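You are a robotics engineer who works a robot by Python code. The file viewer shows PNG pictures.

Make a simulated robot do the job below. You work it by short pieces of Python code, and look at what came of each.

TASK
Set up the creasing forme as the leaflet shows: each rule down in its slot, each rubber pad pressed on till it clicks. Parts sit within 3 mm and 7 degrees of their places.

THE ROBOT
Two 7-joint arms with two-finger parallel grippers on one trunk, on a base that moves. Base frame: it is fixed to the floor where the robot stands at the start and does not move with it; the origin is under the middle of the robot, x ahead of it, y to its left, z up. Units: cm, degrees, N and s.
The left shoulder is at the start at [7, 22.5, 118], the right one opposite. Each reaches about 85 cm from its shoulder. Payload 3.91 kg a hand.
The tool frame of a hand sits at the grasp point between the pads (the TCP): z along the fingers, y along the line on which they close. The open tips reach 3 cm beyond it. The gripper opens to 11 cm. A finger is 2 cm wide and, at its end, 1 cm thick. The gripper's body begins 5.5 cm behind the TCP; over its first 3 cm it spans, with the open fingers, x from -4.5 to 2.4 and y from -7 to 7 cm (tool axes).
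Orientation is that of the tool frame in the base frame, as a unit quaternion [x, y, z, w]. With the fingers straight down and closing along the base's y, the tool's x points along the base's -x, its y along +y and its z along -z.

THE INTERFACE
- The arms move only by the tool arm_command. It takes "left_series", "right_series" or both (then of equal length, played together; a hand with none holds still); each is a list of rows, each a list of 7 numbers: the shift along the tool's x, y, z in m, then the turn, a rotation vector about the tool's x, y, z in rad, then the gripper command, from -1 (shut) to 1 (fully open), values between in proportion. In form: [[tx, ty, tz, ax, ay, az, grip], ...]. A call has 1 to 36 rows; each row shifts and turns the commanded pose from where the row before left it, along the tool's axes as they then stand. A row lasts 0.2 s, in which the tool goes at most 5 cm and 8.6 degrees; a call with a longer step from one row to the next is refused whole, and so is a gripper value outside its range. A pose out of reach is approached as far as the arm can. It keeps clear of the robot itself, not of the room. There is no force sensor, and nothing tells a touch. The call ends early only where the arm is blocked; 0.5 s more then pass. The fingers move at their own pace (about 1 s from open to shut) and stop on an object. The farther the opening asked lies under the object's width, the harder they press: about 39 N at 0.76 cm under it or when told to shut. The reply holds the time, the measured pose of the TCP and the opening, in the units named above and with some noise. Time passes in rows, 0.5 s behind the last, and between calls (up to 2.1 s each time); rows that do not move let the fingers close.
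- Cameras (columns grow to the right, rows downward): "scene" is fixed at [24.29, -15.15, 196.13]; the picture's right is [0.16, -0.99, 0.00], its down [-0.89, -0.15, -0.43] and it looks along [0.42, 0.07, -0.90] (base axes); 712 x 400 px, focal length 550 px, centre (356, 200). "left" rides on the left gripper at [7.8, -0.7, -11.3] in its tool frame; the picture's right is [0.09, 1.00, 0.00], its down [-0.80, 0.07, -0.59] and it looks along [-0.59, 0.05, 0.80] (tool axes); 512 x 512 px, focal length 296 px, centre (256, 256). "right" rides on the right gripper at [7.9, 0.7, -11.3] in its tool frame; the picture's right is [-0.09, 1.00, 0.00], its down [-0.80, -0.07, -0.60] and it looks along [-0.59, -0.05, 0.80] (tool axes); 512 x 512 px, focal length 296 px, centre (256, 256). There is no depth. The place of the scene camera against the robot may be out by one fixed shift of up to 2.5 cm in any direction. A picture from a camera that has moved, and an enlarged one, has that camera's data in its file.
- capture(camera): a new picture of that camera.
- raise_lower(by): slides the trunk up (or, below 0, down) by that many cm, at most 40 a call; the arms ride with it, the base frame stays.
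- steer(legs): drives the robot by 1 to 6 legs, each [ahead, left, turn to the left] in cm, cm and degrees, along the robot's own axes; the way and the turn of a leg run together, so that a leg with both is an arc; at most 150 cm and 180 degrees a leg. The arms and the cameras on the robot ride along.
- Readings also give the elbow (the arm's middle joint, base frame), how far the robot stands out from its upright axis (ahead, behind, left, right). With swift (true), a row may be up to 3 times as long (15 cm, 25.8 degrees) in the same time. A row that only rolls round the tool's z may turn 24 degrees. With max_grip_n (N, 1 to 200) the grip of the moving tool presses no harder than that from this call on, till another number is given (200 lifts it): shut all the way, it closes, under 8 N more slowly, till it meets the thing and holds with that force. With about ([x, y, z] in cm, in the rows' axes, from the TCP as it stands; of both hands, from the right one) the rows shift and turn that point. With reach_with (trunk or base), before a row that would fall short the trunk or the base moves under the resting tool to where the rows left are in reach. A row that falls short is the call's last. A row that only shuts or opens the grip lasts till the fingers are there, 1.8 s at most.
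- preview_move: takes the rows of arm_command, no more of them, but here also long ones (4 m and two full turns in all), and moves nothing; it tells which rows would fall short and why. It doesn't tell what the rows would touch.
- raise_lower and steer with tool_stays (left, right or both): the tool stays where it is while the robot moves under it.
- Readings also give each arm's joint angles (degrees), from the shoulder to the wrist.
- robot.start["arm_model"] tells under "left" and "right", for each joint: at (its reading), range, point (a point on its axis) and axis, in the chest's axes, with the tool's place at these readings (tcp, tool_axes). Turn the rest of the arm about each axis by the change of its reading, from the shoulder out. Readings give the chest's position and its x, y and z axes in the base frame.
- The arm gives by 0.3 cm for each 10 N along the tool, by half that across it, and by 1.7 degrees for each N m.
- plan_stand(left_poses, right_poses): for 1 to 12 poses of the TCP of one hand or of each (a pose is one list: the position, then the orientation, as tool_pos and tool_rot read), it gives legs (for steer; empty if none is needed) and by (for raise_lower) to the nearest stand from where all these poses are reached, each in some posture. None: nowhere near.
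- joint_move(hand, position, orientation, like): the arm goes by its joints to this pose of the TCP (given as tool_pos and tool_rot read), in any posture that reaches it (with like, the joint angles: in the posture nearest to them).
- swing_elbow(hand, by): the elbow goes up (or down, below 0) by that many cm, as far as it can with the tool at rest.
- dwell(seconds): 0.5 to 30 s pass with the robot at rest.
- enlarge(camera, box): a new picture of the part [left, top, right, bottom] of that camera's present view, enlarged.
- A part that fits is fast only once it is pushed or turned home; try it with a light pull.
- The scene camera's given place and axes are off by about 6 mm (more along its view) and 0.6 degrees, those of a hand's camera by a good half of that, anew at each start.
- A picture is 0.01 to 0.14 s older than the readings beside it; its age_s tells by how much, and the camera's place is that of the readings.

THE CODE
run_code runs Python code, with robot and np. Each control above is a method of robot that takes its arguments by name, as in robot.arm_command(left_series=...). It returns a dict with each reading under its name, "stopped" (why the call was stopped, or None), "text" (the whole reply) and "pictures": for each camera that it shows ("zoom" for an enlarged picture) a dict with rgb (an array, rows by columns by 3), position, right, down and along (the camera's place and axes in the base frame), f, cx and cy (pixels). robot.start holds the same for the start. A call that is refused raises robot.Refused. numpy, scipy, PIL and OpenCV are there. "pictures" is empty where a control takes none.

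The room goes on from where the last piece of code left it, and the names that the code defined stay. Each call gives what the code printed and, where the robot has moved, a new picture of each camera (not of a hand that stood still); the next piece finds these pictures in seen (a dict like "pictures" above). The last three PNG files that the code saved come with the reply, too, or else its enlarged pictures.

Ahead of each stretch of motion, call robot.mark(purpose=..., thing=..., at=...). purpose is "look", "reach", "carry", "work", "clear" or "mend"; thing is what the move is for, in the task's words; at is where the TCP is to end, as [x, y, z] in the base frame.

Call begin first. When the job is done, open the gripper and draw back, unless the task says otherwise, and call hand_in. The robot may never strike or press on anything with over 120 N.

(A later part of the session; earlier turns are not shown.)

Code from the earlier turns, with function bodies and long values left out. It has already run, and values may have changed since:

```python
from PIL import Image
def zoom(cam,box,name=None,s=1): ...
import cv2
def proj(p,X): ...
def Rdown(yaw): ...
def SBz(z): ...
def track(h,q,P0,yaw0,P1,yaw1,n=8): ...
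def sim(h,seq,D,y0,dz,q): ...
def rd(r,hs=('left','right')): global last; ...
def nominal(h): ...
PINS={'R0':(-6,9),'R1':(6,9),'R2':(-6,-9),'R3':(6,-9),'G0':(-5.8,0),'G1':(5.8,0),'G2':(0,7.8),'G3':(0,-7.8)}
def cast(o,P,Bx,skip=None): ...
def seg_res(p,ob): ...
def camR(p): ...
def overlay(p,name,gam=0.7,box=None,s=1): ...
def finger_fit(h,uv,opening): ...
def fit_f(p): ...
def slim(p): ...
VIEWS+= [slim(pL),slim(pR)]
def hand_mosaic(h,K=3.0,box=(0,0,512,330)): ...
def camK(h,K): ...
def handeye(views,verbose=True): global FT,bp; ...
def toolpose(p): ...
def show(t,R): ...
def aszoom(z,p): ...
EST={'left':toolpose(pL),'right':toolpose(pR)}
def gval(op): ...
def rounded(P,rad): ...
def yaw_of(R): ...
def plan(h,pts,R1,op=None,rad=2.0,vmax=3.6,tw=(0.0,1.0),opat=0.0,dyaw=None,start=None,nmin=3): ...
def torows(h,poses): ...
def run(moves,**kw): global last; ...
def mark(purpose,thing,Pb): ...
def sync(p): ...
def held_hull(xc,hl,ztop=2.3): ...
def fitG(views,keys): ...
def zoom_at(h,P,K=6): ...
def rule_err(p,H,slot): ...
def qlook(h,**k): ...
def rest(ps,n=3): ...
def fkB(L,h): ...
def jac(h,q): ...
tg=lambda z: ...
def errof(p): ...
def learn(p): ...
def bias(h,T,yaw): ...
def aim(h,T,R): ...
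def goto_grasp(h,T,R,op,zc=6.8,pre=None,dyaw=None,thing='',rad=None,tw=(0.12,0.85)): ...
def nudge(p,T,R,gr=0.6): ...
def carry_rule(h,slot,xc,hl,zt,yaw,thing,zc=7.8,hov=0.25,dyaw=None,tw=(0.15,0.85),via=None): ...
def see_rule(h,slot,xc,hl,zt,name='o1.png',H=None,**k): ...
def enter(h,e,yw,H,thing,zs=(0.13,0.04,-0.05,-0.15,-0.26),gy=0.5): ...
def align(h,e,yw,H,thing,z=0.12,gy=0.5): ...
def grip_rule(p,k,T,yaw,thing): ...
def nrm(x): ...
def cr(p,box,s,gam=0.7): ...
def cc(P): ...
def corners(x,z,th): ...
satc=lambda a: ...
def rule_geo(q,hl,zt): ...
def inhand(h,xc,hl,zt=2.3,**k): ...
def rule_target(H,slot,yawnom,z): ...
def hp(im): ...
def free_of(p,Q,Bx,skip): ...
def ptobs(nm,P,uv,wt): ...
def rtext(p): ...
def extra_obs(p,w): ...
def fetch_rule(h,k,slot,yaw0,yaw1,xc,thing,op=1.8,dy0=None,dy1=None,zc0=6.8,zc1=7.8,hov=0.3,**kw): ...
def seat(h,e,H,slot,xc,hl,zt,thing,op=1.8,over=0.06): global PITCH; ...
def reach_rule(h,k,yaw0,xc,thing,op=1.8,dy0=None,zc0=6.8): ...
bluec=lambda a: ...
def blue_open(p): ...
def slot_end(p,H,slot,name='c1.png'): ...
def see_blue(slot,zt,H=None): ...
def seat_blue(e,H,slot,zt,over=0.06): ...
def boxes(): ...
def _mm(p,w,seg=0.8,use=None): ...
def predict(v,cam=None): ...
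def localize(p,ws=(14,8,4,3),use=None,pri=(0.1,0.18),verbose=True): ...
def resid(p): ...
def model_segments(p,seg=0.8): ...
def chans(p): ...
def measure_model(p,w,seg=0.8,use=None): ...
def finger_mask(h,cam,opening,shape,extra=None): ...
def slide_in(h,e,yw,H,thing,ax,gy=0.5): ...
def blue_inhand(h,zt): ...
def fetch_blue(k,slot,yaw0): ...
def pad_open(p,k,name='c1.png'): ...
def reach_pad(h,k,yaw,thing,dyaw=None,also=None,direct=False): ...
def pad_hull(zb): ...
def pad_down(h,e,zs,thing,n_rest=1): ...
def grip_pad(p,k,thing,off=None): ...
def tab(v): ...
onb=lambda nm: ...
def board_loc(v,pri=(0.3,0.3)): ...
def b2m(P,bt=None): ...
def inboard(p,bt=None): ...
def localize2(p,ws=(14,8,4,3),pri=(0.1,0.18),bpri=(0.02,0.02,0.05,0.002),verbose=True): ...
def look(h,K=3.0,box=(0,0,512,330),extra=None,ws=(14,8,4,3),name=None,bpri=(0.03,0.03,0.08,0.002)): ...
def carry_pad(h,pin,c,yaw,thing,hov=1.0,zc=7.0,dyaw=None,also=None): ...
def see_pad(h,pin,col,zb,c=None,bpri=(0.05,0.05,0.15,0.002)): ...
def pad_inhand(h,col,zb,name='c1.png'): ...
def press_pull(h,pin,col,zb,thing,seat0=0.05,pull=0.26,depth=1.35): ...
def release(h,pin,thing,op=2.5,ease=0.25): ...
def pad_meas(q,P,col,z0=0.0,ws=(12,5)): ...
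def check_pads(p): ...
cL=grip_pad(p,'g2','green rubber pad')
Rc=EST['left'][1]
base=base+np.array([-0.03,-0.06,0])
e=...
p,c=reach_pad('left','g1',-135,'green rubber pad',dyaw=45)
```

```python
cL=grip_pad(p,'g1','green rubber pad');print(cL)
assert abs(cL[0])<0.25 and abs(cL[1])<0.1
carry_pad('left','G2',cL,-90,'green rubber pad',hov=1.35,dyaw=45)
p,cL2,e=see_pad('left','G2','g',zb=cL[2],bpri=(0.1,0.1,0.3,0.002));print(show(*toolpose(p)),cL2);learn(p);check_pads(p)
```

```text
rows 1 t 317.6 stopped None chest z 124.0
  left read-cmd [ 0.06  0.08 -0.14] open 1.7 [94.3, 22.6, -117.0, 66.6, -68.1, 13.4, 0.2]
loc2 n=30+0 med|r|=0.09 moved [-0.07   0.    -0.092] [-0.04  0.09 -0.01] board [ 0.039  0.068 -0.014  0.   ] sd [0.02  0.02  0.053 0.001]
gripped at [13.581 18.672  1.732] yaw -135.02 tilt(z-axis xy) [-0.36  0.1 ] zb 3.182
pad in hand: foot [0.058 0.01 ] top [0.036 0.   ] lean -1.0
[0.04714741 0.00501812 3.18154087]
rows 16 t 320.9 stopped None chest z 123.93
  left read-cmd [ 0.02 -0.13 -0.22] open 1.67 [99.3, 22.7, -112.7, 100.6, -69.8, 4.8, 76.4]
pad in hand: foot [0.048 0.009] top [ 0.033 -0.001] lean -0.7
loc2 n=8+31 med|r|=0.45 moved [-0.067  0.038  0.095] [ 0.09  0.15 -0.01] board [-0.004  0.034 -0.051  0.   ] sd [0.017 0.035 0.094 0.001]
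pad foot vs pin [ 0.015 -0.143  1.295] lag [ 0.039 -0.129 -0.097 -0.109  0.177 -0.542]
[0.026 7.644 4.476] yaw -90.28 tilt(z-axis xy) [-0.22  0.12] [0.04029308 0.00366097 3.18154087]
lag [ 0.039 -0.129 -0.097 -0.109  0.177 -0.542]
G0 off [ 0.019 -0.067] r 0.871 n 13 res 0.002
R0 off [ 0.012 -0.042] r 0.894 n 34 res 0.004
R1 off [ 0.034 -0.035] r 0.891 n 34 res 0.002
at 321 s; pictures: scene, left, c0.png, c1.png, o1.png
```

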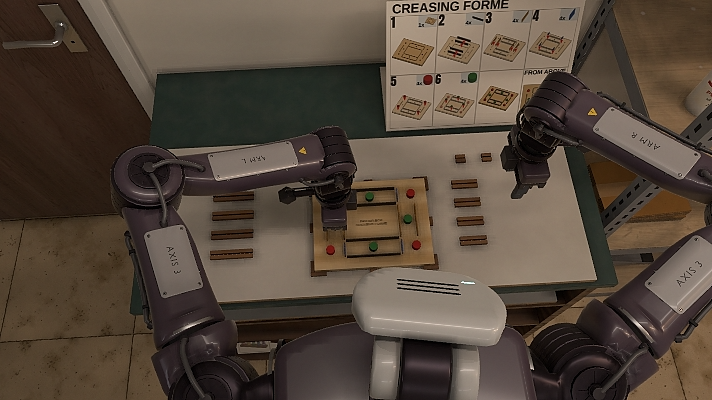

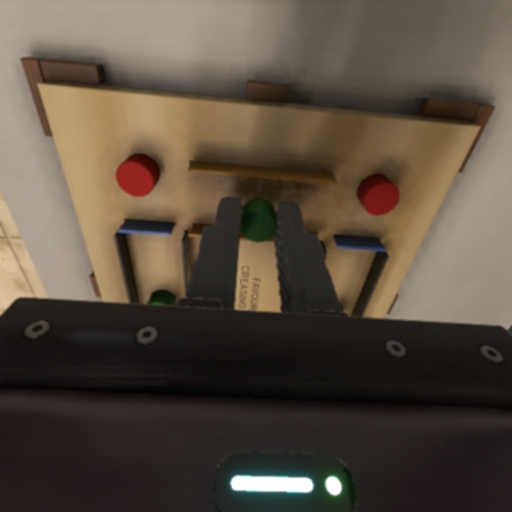

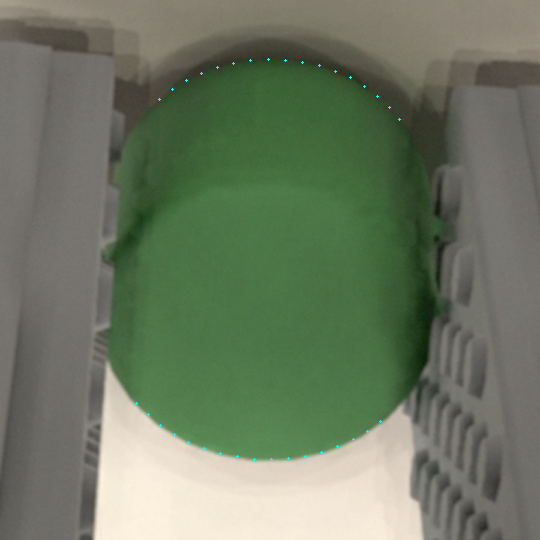

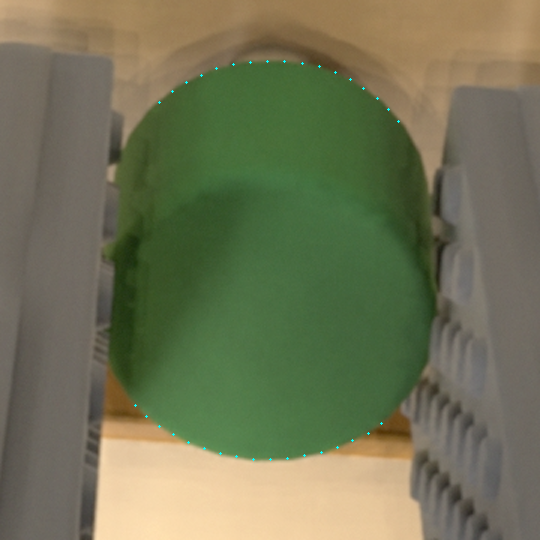

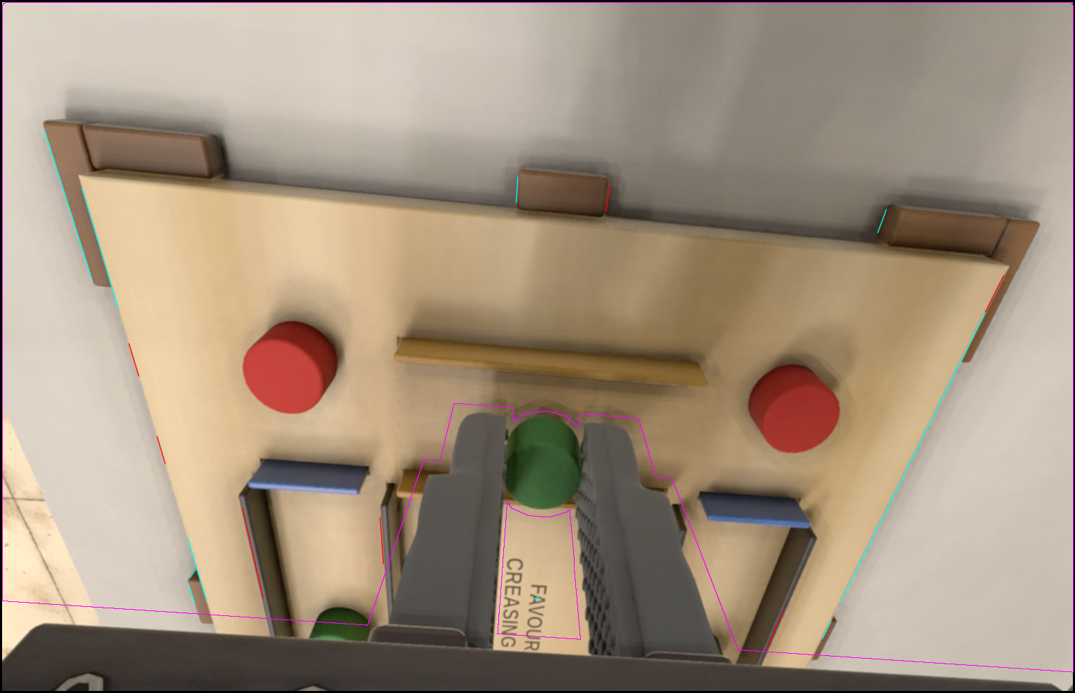

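```python
BT=np.r_[p['bt'][:3],0]
e[:2]=[-0.005,-0.085]
base=pad_down('left',e,[1.1,0.8,0.5,0.25],'green rubber pad');Rc=EST['left'][1]
p,_,e=see_pad('left','G2','g',zb=cL[2]);check_pads(p)
if e[2]<0.39 and np.hypot(*e[:2])<0.12:
    p,_,e=press_pull('left','G2','g',cL[2],'green rubber pad',seat0=0.0,pull=0.24);check_pads(p)
```

```text
rows 5 t 322.1 stopped None chest z 123.93
  left read-cmd [ 0.06 -0.24 -0.07] open 1.67 [98.2, 22.6, -113.3, 99.9, -68.9, 3.9, 75.8]
pad in hand: foot [0.054 0.006] top [ 0.015 -0.003] lean -1.9
loc2 n=10+30 med|r|=0.56 moved [ 0.029  0.06  -0.043] [0.14 0.09 0.06] board [-0.039  0.034 -0.115  0.   ] sd [0.015 0.033 0.075 0.001]
pad foot vs pin [ 0.063 -0.038  0.324] lag [ 0.054 -0.106 -0.023 -0.048  0.127 -0.468]
R0 off [ 0.028 -0.054] r 0.894 n 34 res 0.003
R1 off [ 0.038 -0.021] r 0.891 n 34 res 0.002
rows 4 t 323.1 stopped None chest z 124.23
  left read-cmd [ 0.08 -0.05  1.21] open 1.67 [97.9, 22.0, -114.4, 98.6, -67.7, 4.1, 75.2]
pad in hand: foot [0.037 0.   ] top [-0.001  0.005] lean -1.8
loc2 n=4+26 med|r|=0.49 moved [-0.011 -0.    -0.061] [0.16 0.15 0.11] board [-0.023  0.034 -0.12   0.   ] sd [0.017 0.033 0.078 0.001]
pad foot vs pin [ 0.055 -0.006 -0.055] lag [ 0.067 -0.053  1.198 -0.14   0.206 -0.46 ]
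rows 4 t 325.0 stopped None chest z 124.18
  left read-cmd [ 0.08  0.1  -0.23] open 1.67 [98.2, 22.5, -114.0, 100.0, -68.2, 3.7, 76.0]
pad in hand: foot [0.042 0.002] top [-0.     0.005] lean -2.0
loc2 n=13+30 med|r|=0.44 moved [-0.032 -0.026  0.119] [-0.01  0.07  0.01] board [ 0.017  0.034 -0.145  0.113] sd [0.014 0.033 0.075 0.011]
pad foot vs pin [-0.005  0.065  0.129] lag [ 0.038  0.021 -0.042 -0.237 -0.009 -0.506]
foot rose over board by 0.183, board rose 0.113, lag -0.042
R0 off [0.026 0.058] r 0.892 n 34 res 0.003
R1 off [0.029 0.078] r 0.891 n 34 res 0.002
at 325 s; pictures: scene, left, c1.png, o1.png
```

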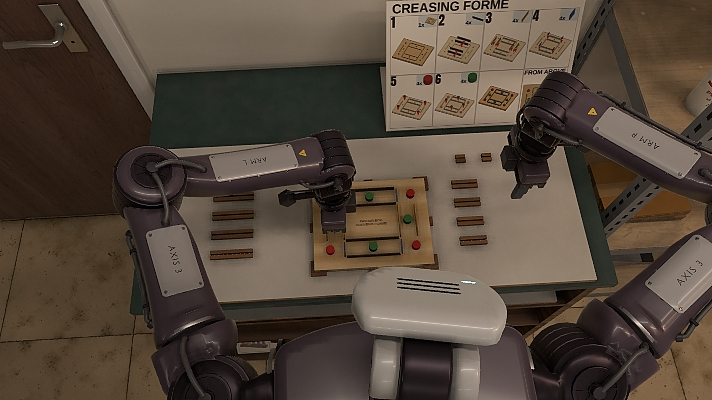

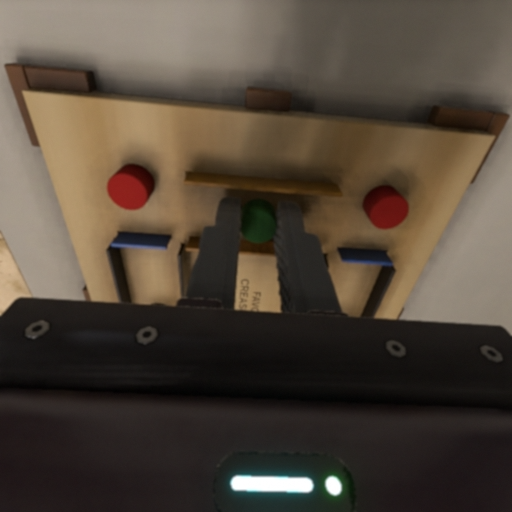

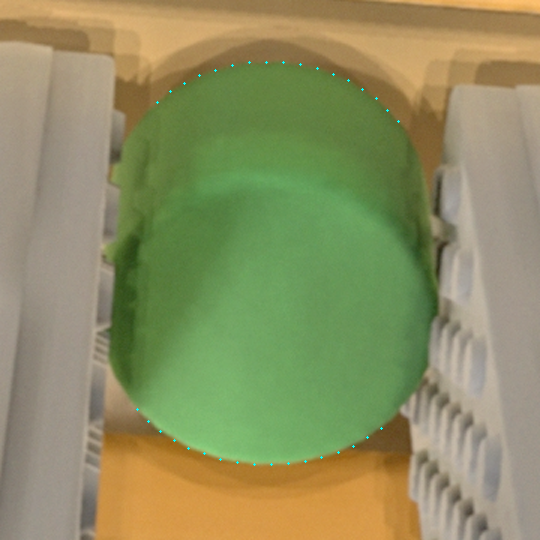

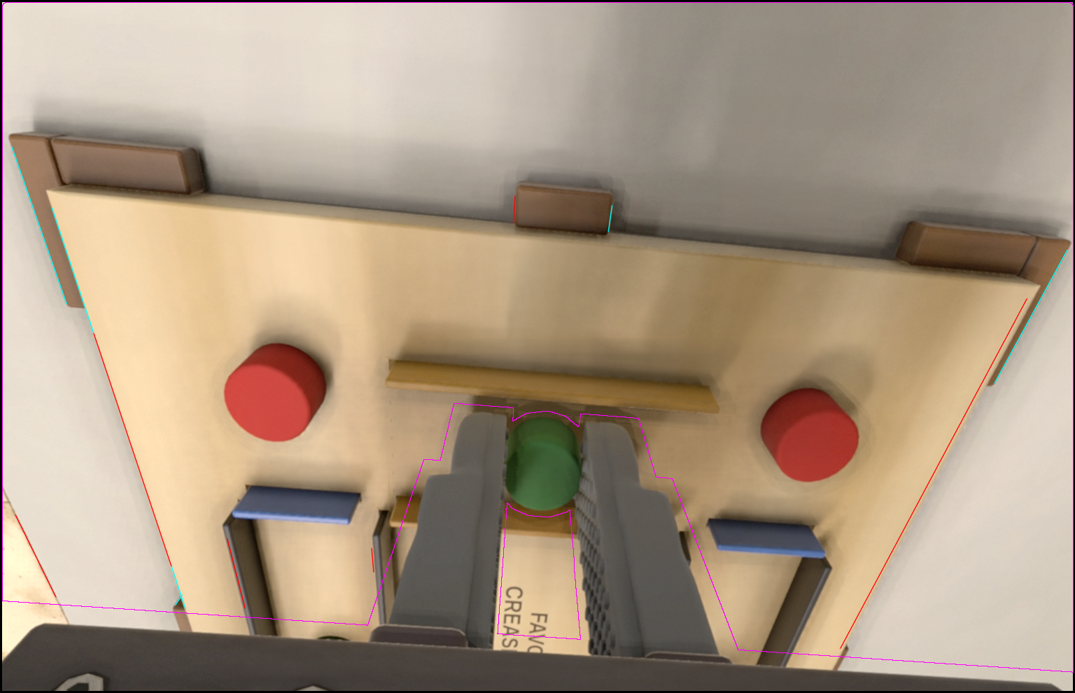

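```python
for v in VIEWS[-4:]:
    q=inboard(v,v['bt']);t,R=toolpose(q);m0=pad_meas(q,PINS['R0'],'r');m1=pad_meas(q,PINS['R1'],'r')
    print('tool z',t[2].round(3),None if m0 is None else m0[0].round(3),None if m1 is None else m1[0].round(3))
    a=v['rgb'].astype(float);red=(a[...,0]>2.2*a[...,1])&(a[...,0]>40)
    from scipy import ndimage as ndi
    L,n=ndi.label(ndi.binary_opening(red,iterations=3));cs=[np.array(ndi.center_of_mass(L==i))[::-1] for i in range(1,n+1) if (L==i).sum()>5000]
    print('   ',[c_.round(1) for c_ in cs],np.linalg.norm(cs[0]-cs[1]).round(1) if len(cs)>1 else None)
```

```text
tool z 4.476 [-5.988  8.958  0.894] [6.034 8.965 0.891]
    [array([413.7, 525.4]), array([1134. ,  584.6])] 722.8
tool z 3.506 [-5.972  8.946  0.894] [6.038 8.979 0.891]
    [array([392.5, 554.6]), array([1149. ,  615.6])] 759.0
tool z 3.127 [-5.965  9.002  0.896] [6.045 9.056 0.891]
    [array([385., 564.]), array([1159.3,  625.5])] 776.7
tool z 3.31 [-5.974  9.058  0.892] [6.029 9.078 0.891]
    [array([392.2, 561.1]), array([1156.6,  622.3])] 766.8
at 325 s; pictures: none, as the robot has not moved
```

```python
def redsp(v):
    a=v['rgb'].astype(float);red=(a[...,0]>2.6*a[...,1])&(a[...,0]>30)
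    L,n=ndi.label(ndi.binary_opening(red,iterations=3));cs=[np.array(ndi.center_of_mass(L==i))[::-1] for i in range(1,n+1) if (L==i).sum()>5000]
    return np.linalg.norm(cs[0]-cs[1]).round(1) if len(cs)==2 else None
for v in VIEWS[-28:]: print(v['h'],v['t'],toolpose(v)[0].round(2),redsp(v))
mark('mend','green rubber pad',base+[0,0,0.95])
r=run({'left':[(base+[0,0,z],Rc,0.) for z in [0.6,0.95,1.0,1.0]]})
p,_,e=see_pad('left','G2','g',zb=cL[2]);o=check_pads(p)
```

```text
left 274.0 [-5.88 -9.03  3.19] None
left 274.9 [-5.89 -9.02  3.2 ] None
left 281.6 [-2.29 38.39  1.79] None
right 281.6 [ 10.1  -37.84   1.77] None
left 282.4 [-2.3 38.4  1.7] None
right 282.4 [ 10.13 -37.84   1.77] None
right 289.0 [-0.09 -7.91  4.49] 680.7
right 290.1 [ 0.09 -7.74  3.74] 712.8
right 291.1 [ 0.01 -7.81  3.35] 727.3
right 292.0 [ 0.02 -7.81  3.22] 731.6
right 292.9 [ 0.02 -7.85  3.3 ] 731.7
left 299.4 [-5.73  0.23  4.47] 1015.3
left 300.7 [-5.8   0.04  3.39] 1080.4
left 301.6 [-5.82  0.06  3.13] 1096.8
left 302.6 [-5.75  0.04  3.25] 1097.2
left 306.4 [14.02  5.34  1.77] None
left 307.2 [14.04  5.3   1.82] None
left 309.1 [ 5.81 -0.11  4.62] 1031.9
left 310.2 [5.84 0.05 3.78] 1077.2
left 310.9 [5.85 0.03 3.5 ] 1093.6
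left 311.9 [5.81 0.04 3.22] 1112.6
left 312.9 [5.8  0.05 3.35] 1112.2
left 316.8 [13.63 18.51  1.73] None
left 317.6 [13.58 18.67  1.73] None
left 320.9 [0.03 7.64 4.48] 721.3
left 322.1 [0.05 7.75 3.51] 757.5
left 323.1 [0.06 7.8  3.13] 775.0
left 325.0 [0.03 7.88 3.42] 765.1
rows 4 t 326.0 stopped None chest z 124.18
  left read-cmd [-0.02 -0.01 -0.08] open 1.67 [99.0, 22.8, -113.3, 100.5, -69.1, 4.5, 76.1]
pad in hand: foot [0.04  0.002] top [0.003 0.002] lean -1.8
loc2 n=6+27 med|r|=0.24 moved [ 0.035 -0.038 -0.078] [ 0.02  0.04 -0.12] board [-0.     0.053 -0.047  0.   ] sd [0.015 0.027 0.071 0.001]
pad foot vs pin [ 0.019 -0.008  1.007] lag [ 0.039 -0.035 -0.09  -0.188  0.101 -0.472]
R0 off [ 0.007 -0.03 ] r 0.894 n 34 res 0.004
R1 off [ 0.029 -0.022] r 0.891 n 34 res 0.002
at 326 s; pictures: scene, left, c1.png, o1.png
```

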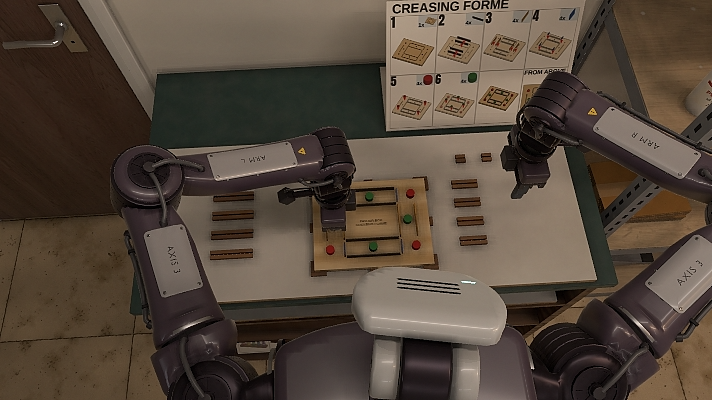

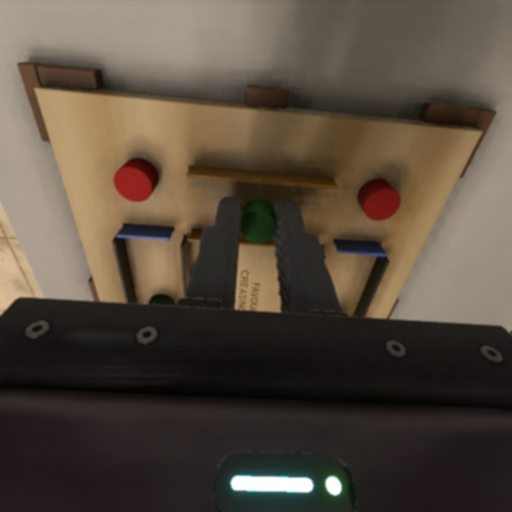

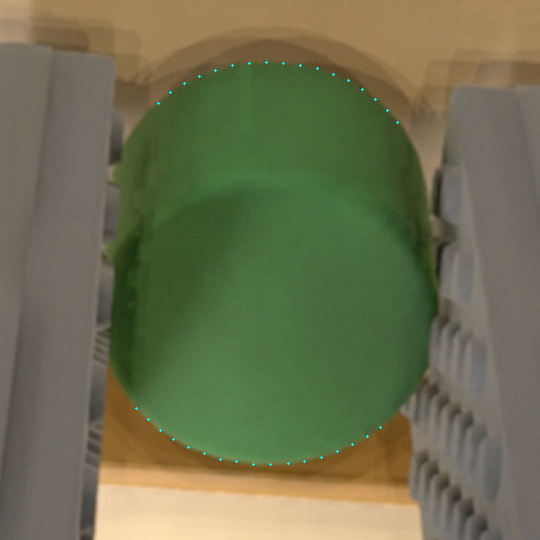

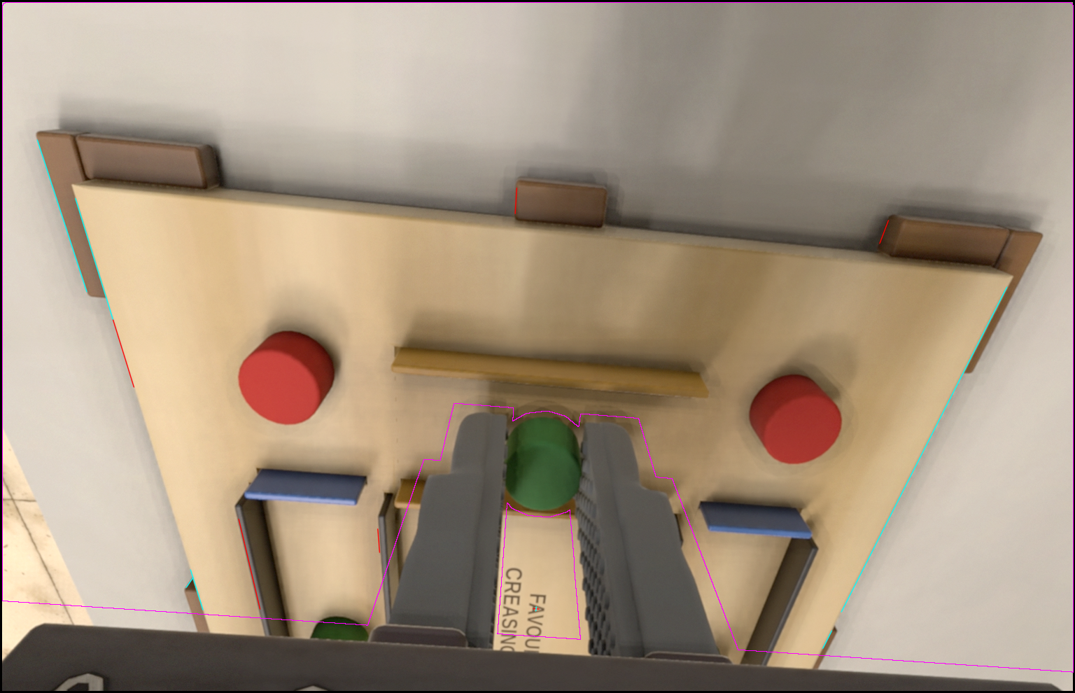

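```python
mark('mend','green rubber pad',base)
r=run({'left':rest([(base+[0,0,z],Rc,0.) for z in [0.8,0.5,0.22]],1)})
p,_,e=see_pad('left','G2','g',zb=cL[2]);check_pads(p)
if e[2]<0.39 and np.hypot(*e[:2])<0.12:
    p,_,e=press_pull('left','G2','g',cL[2],'green rubber pad',seat0=-0.03,pull=0.25,depth=1.45);check_pads(p)
    print([redsp(v) for v in VIEWS[-3:]])
```

```text
rows 4 t 327.4 stopped None chest z 124.18
  left read-cmd [-0.02 -0.04 -0.17] open 1.67 [98.1, 22.5, -113.7, 99.9, -68.4, 3.6, 75.9]
pad in hand: foot [0.042 0.002] top [-0.001  0.004] lean -2.0
loc2 n=11+22 med|r|=0.38 moved [ 0.06  -0.064 -0.01 ] [-0.02  0.23  0.01] board [-0.014  0.034 -0.087  0.   ] sd [0.016 0.033 0.076 0.001]
pad foot vs pin [-0.006 -0.01   0.151] lag [ 0.008 -0.055 -0.167 -0.211  0.18  -0.529]
R0 off [ 0.018 -0.002] r 0.896 n 34 res 0.004
R1 off [0.042 0.02 ] r 0.892 n 34 res 0.002
rows 4 t 328.5 stopped None chest z 124.09
  left read-cmd [ 0.09 -0.11  1.29] open 1.67 [97.4, 22.3, -113.8, 98.9, -68.2, 3.3, 75.2]
pad in hand: foot [0.03  0.001] top [-0.011  0.008] lean -2.0
loc2 n=4+23 med|r|=0.36 moved [-0.061 -0.    -0.023] [0.15 0.17 0.05] board [-0.013  0.034 -0.091  0.   ] sd [0.017 0.033 0.078 0.001]
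pad foot vs pin [ 0.057  0.036 -0.061] lag [ 5.600e-02 -1.000e-03  1.322e+00 -1.600e-01 -1.110e-01 -3.530e-01]
rows 4 t 329.3 stopped None chest z 124.09
  left read-cmd [ 0.09 -0.12 -0.37] open 1.67 [97.7, 22.7, -113.5, 100.0, -68.6, 3.2, 75.9]
pad in hand: foot [0.029 0.003] top [-0.013  0.009] lean -2.0
loc2 n=6+25 med|r|=0.26 moved [0.029 0.    0.084] [ 0.1  -0.06  0.07] board [ 0.012  0.034 -0.127  0.11 ] sd [0.015 0.033 0.078 0.012]
pad foot vs pin [ 0.033 -0.037 -0.072] lag [ 0.066 -0.077 -0.249 -0.091 -0.018 -0.424]
foot rose over board by -0.012, board rose 0.110, lag -0.249
R0 off [ 0.02  -0.011] r 0.893 n 34 res 0.003
R1 off [0.027 0.027] r 0.892 n 34 res 0.002
[np.float64(766.6), np.float64(775.9), np.float64(775.9)]
at 329 s; pictures: scene, left, c1.png, o1.png
```

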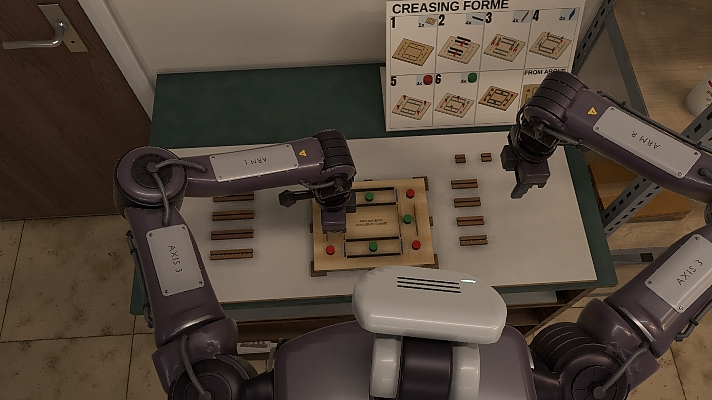

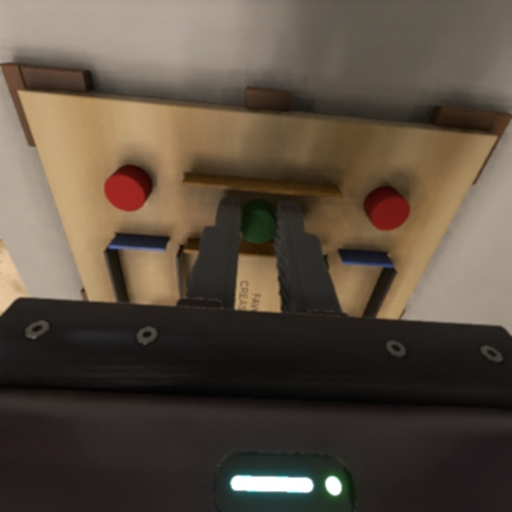

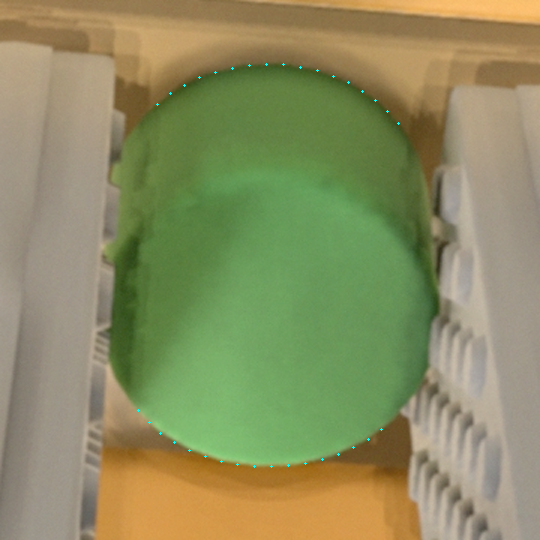

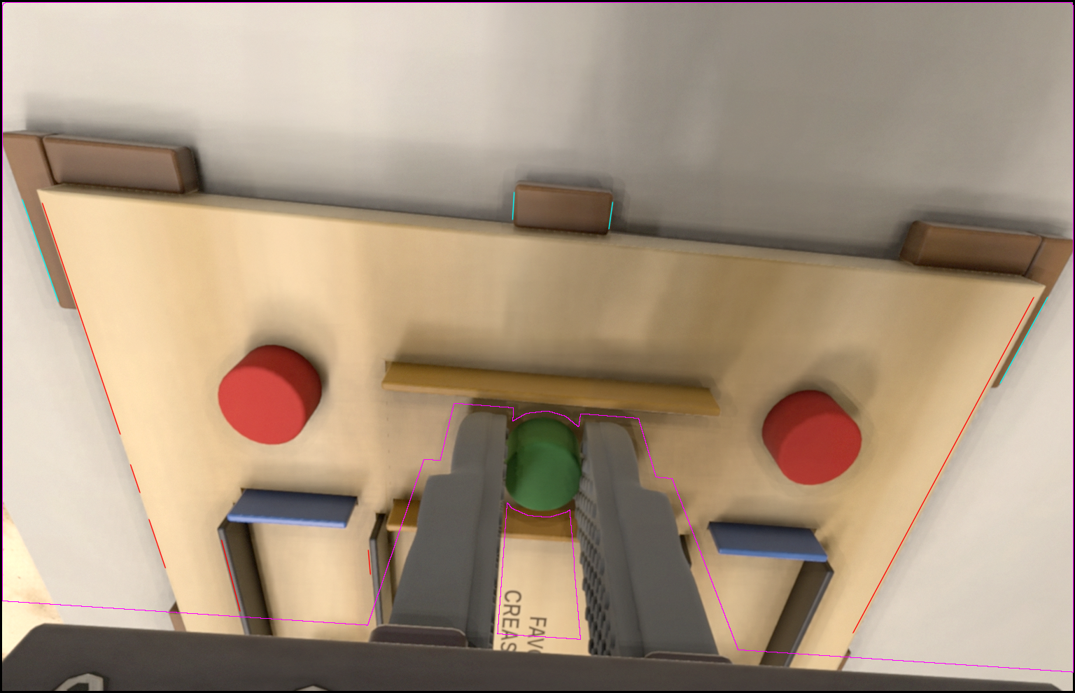

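```python
release('left','G2','green rubber pad',op=2.7,ease=0.27)
t0=EST['left'][0]
ps=plan('left',[[t0[0],t0[1],9.0],[2,29,15]],Rdown(-90),op=5.0,rad=[(2.8,5)],opat=0.25)
pv=robot.preview_move(left_series=torows('left',ps))['text'];assert 'every row' in pv,pv
mark('clear','creasing forme',ps[-1][0]);r=run({'left':ps})
z=zoom('scene',[300,168,446,282],'f1.png',2)
z=zoom('scene',[380,0,580,135],'f2.png',2)
```

```text
rows 2 t 330.2 stopped None chest z 124.14
  left read-cmd [0.06 0.11 0.09] open 2.68 [97.6, 22.6, -113.4, 99.7, -68.7, 3.3, 75.6]
rows 12 t 333.5 stopped None chest z 124.03
  left read-cmd [ 0.08 -0.1  -0.01] open 5.0 [121.4, 53.3, -122.8, 105.2, -78.4, 15.6, 47.5]
at 334 s; pictures: scene, left, f1.png, f2.png
```

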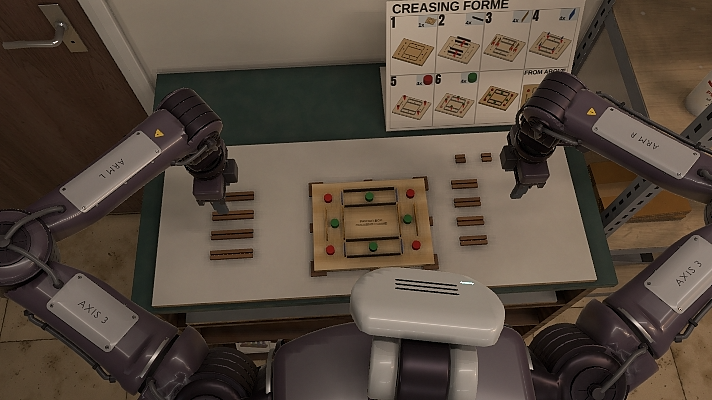

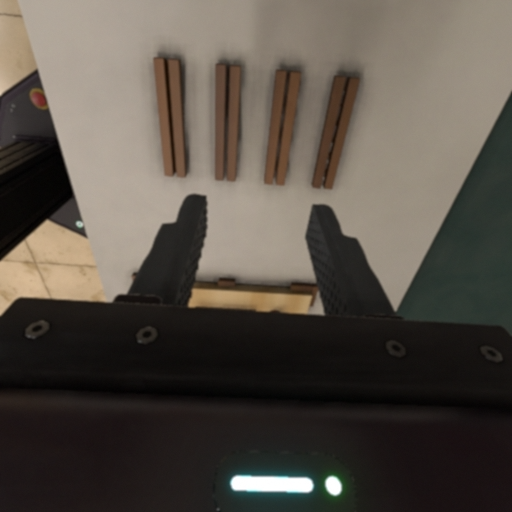

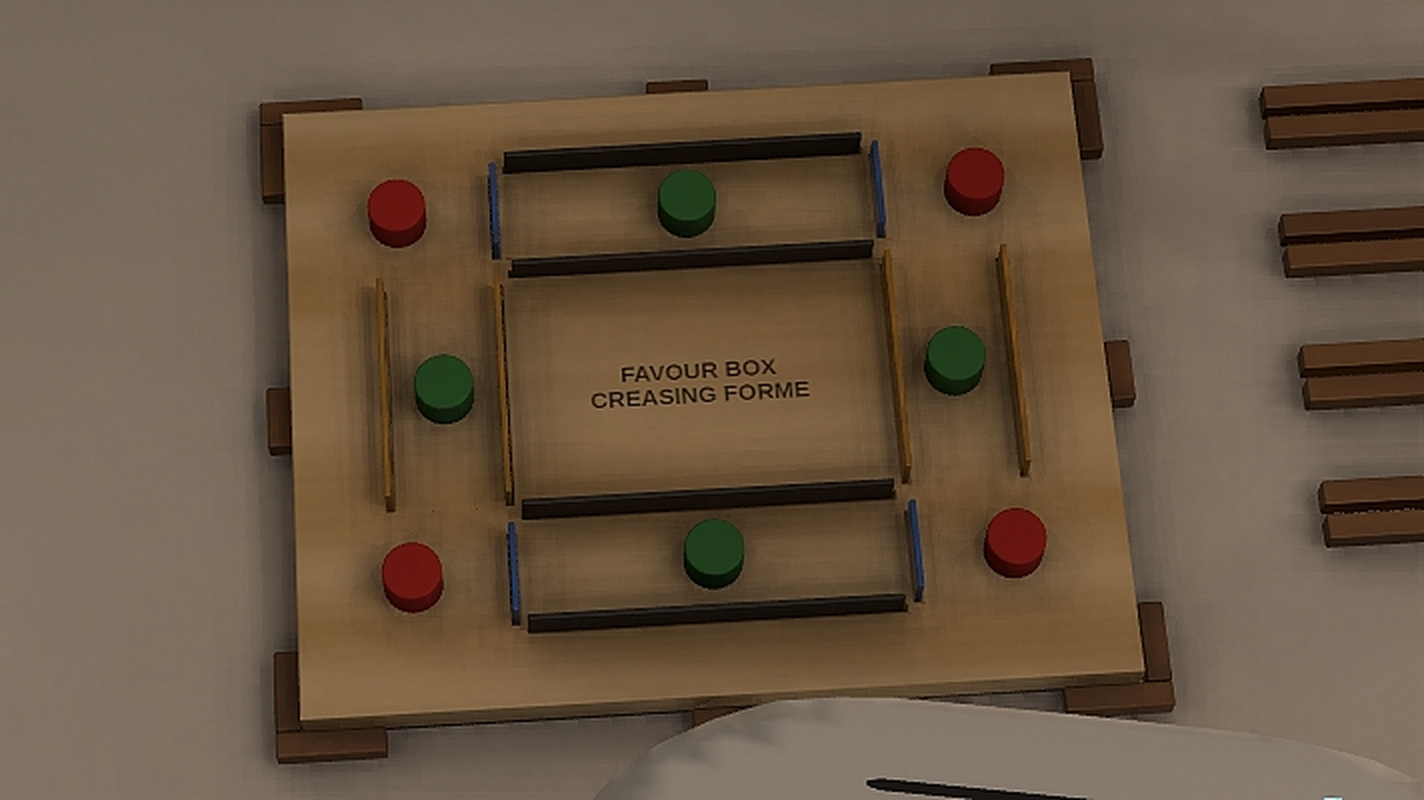

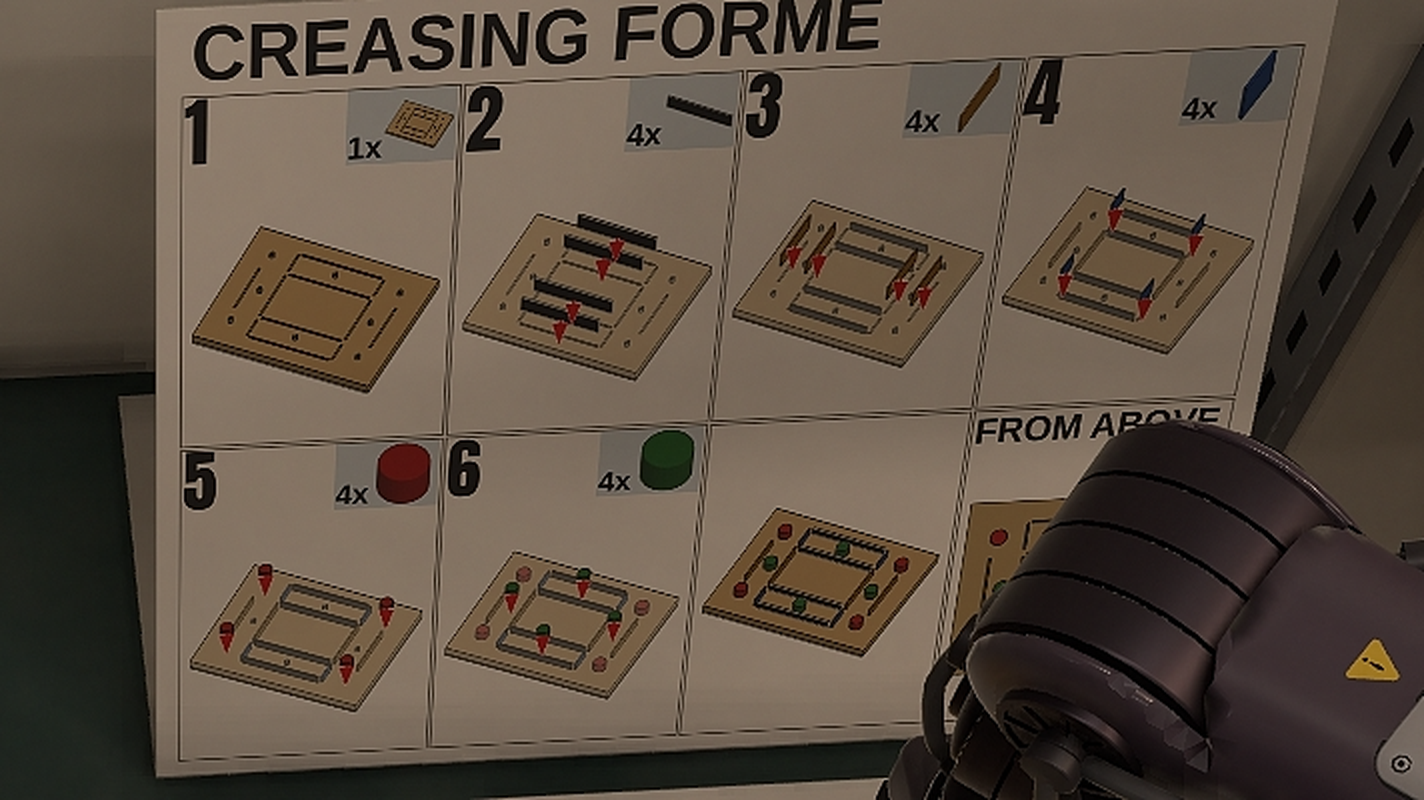

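```python
z=zoom('scene',[300,172,446,276],'f1.png',1);q=SBz(z)
im=cv2.resize(np.asarray(q['rgb']).astype(np.uint8),None,fx=2.2,fy=2.2,interpolation=cv2.INTER_CUBIC);im=np.clip(im*1.5,0,255).astype(np.uint8)
P=lambda X:tuple(((proj(q,np.array(X,float))+0.5)*2.2-0.5).round().astype(int))
for b in boxes():
    if b[0][0]=='t' or b[0]=='rule': print(b[0],np.round(b[1],2),np.round(b[2],2))
for k,v in PINS.items():
    for an in np.linspace(0,2*np.pi,20,endpoint=False): cv2.circle(im,P(b2m([v[0]+.9*np.cos(an),v[1]+.9*np.sin(an),1.2])),1,(0,255,255),-1)
print([b[0] for b in boxes()]);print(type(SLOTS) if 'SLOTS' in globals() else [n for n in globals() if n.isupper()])
IM=im
```

```text
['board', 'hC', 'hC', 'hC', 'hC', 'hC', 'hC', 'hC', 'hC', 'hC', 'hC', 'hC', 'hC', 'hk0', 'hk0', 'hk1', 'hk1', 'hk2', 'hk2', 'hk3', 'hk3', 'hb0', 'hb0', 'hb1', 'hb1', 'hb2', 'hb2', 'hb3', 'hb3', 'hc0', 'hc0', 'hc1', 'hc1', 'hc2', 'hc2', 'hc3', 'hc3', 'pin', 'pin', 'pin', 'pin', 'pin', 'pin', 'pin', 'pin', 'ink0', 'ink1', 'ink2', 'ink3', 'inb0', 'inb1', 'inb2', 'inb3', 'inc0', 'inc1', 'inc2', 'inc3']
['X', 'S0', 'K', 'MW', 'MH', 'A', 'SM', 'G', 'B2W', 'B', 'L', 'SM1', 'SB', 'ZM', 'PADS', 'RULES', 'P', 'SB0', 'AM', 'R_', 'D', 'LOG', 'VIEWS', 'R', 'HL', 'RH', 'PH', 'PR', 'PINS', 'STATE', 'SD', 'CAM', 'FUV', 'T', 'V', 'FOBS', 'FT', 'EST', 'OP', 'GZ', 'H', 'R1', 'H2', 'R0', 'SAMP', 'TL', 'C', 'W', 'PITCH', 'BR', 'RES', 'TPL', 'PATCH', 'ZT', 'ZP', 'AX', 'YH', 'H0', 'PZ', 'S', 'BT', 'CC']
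at 334 s; pictures: f1.png
```

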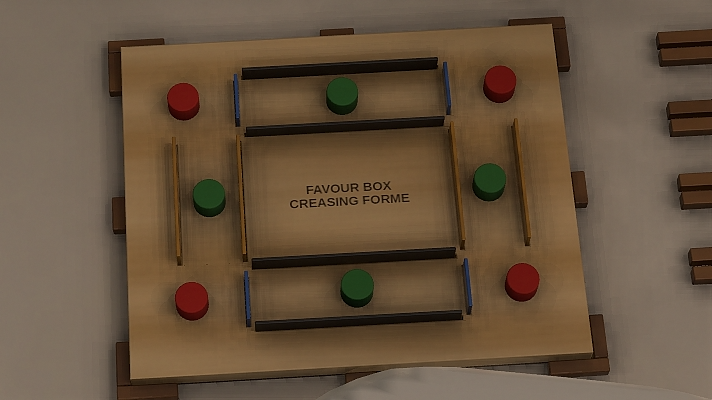

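```python
im=IM.copy()
for b in boxes():
    if b[0][:2]=='in':
        lo,hi=np.array(b[1],float),np.array(b[2],float)
        if b[0]=='ink0': print(b)
        m=(lo+hi)/2;ax=int(np.argmax((hi-lo)[:2]))
        for s in np.linspace(0,1,9):
            X_=m.copy();X_[ax]=lo[ax]+s*(hi-lo)[ax];X_[2]=1.03;cv2.circle(im,P(b2m(X_)),2,(0,255,255),-1)
Image.fromarray(im[40:860,230:1330]).save('f2.png')
```

```text
('ink0', array([-7.6 ,  0.  ,  0.53]), array([0.16 , 5.685, 0.53 ]))
at 334 s; pictures: f2.png
```

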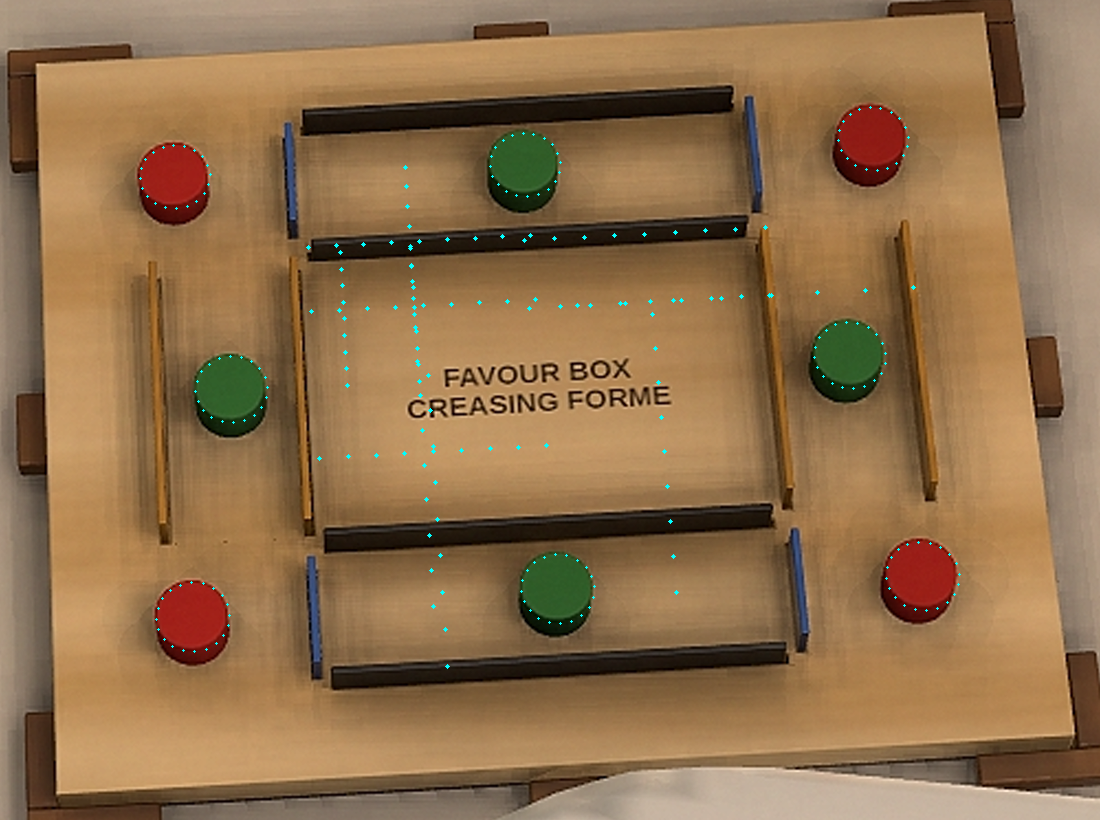

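```python
im=IM.copy()
for b in boxes():
    if b[0][:2]=='in':
        m,hs=np.array(b[1],float),np.array(b[2],float);ax=int(np.argmax(hs[:2]))
        for s in np.linspace(-1,1,7):
            X_=m.copy();X_[ax]+=s*(hs[ax]-0.05);X_[2]=1.03;cv2.circle(im,P(b2m(X_)),2,(0,255,255),-1)
Image.fromarray(im[40:860,230:1330]).save('f2.png')
```

```text
at 334 s; pictures: f2.png
```

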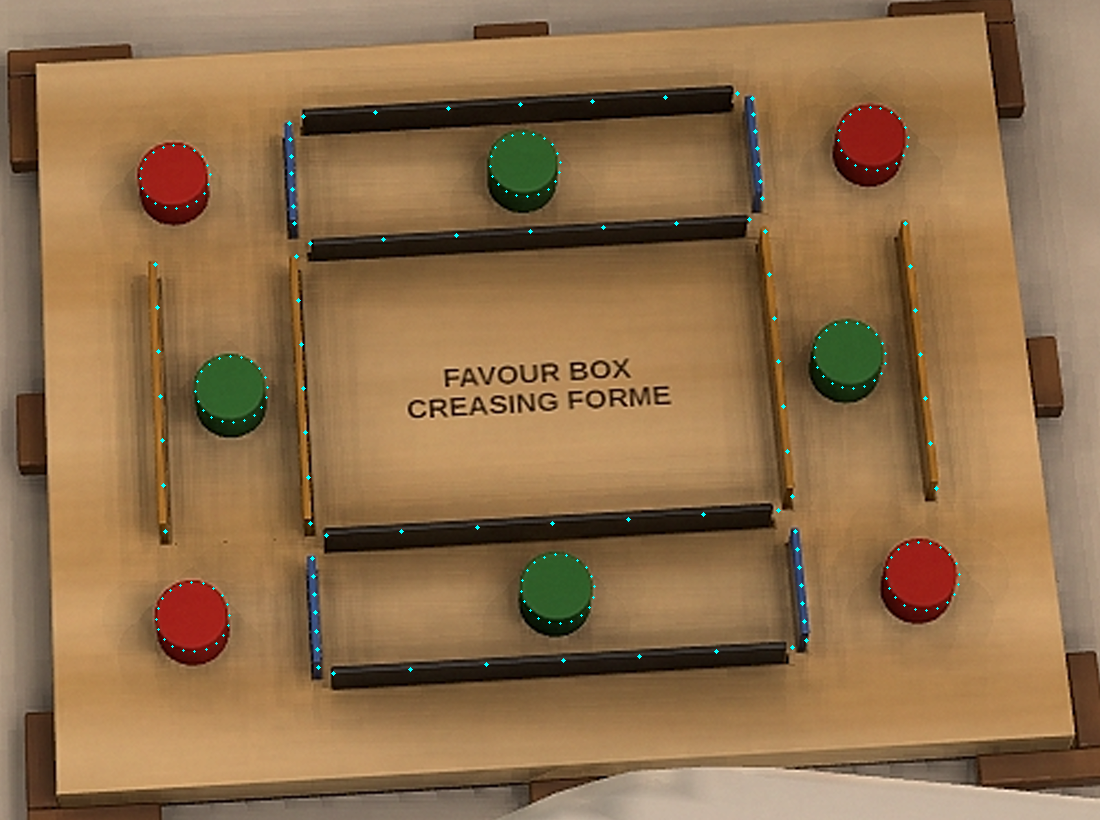

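Request:
hand_in()

```text
Handed in.
```

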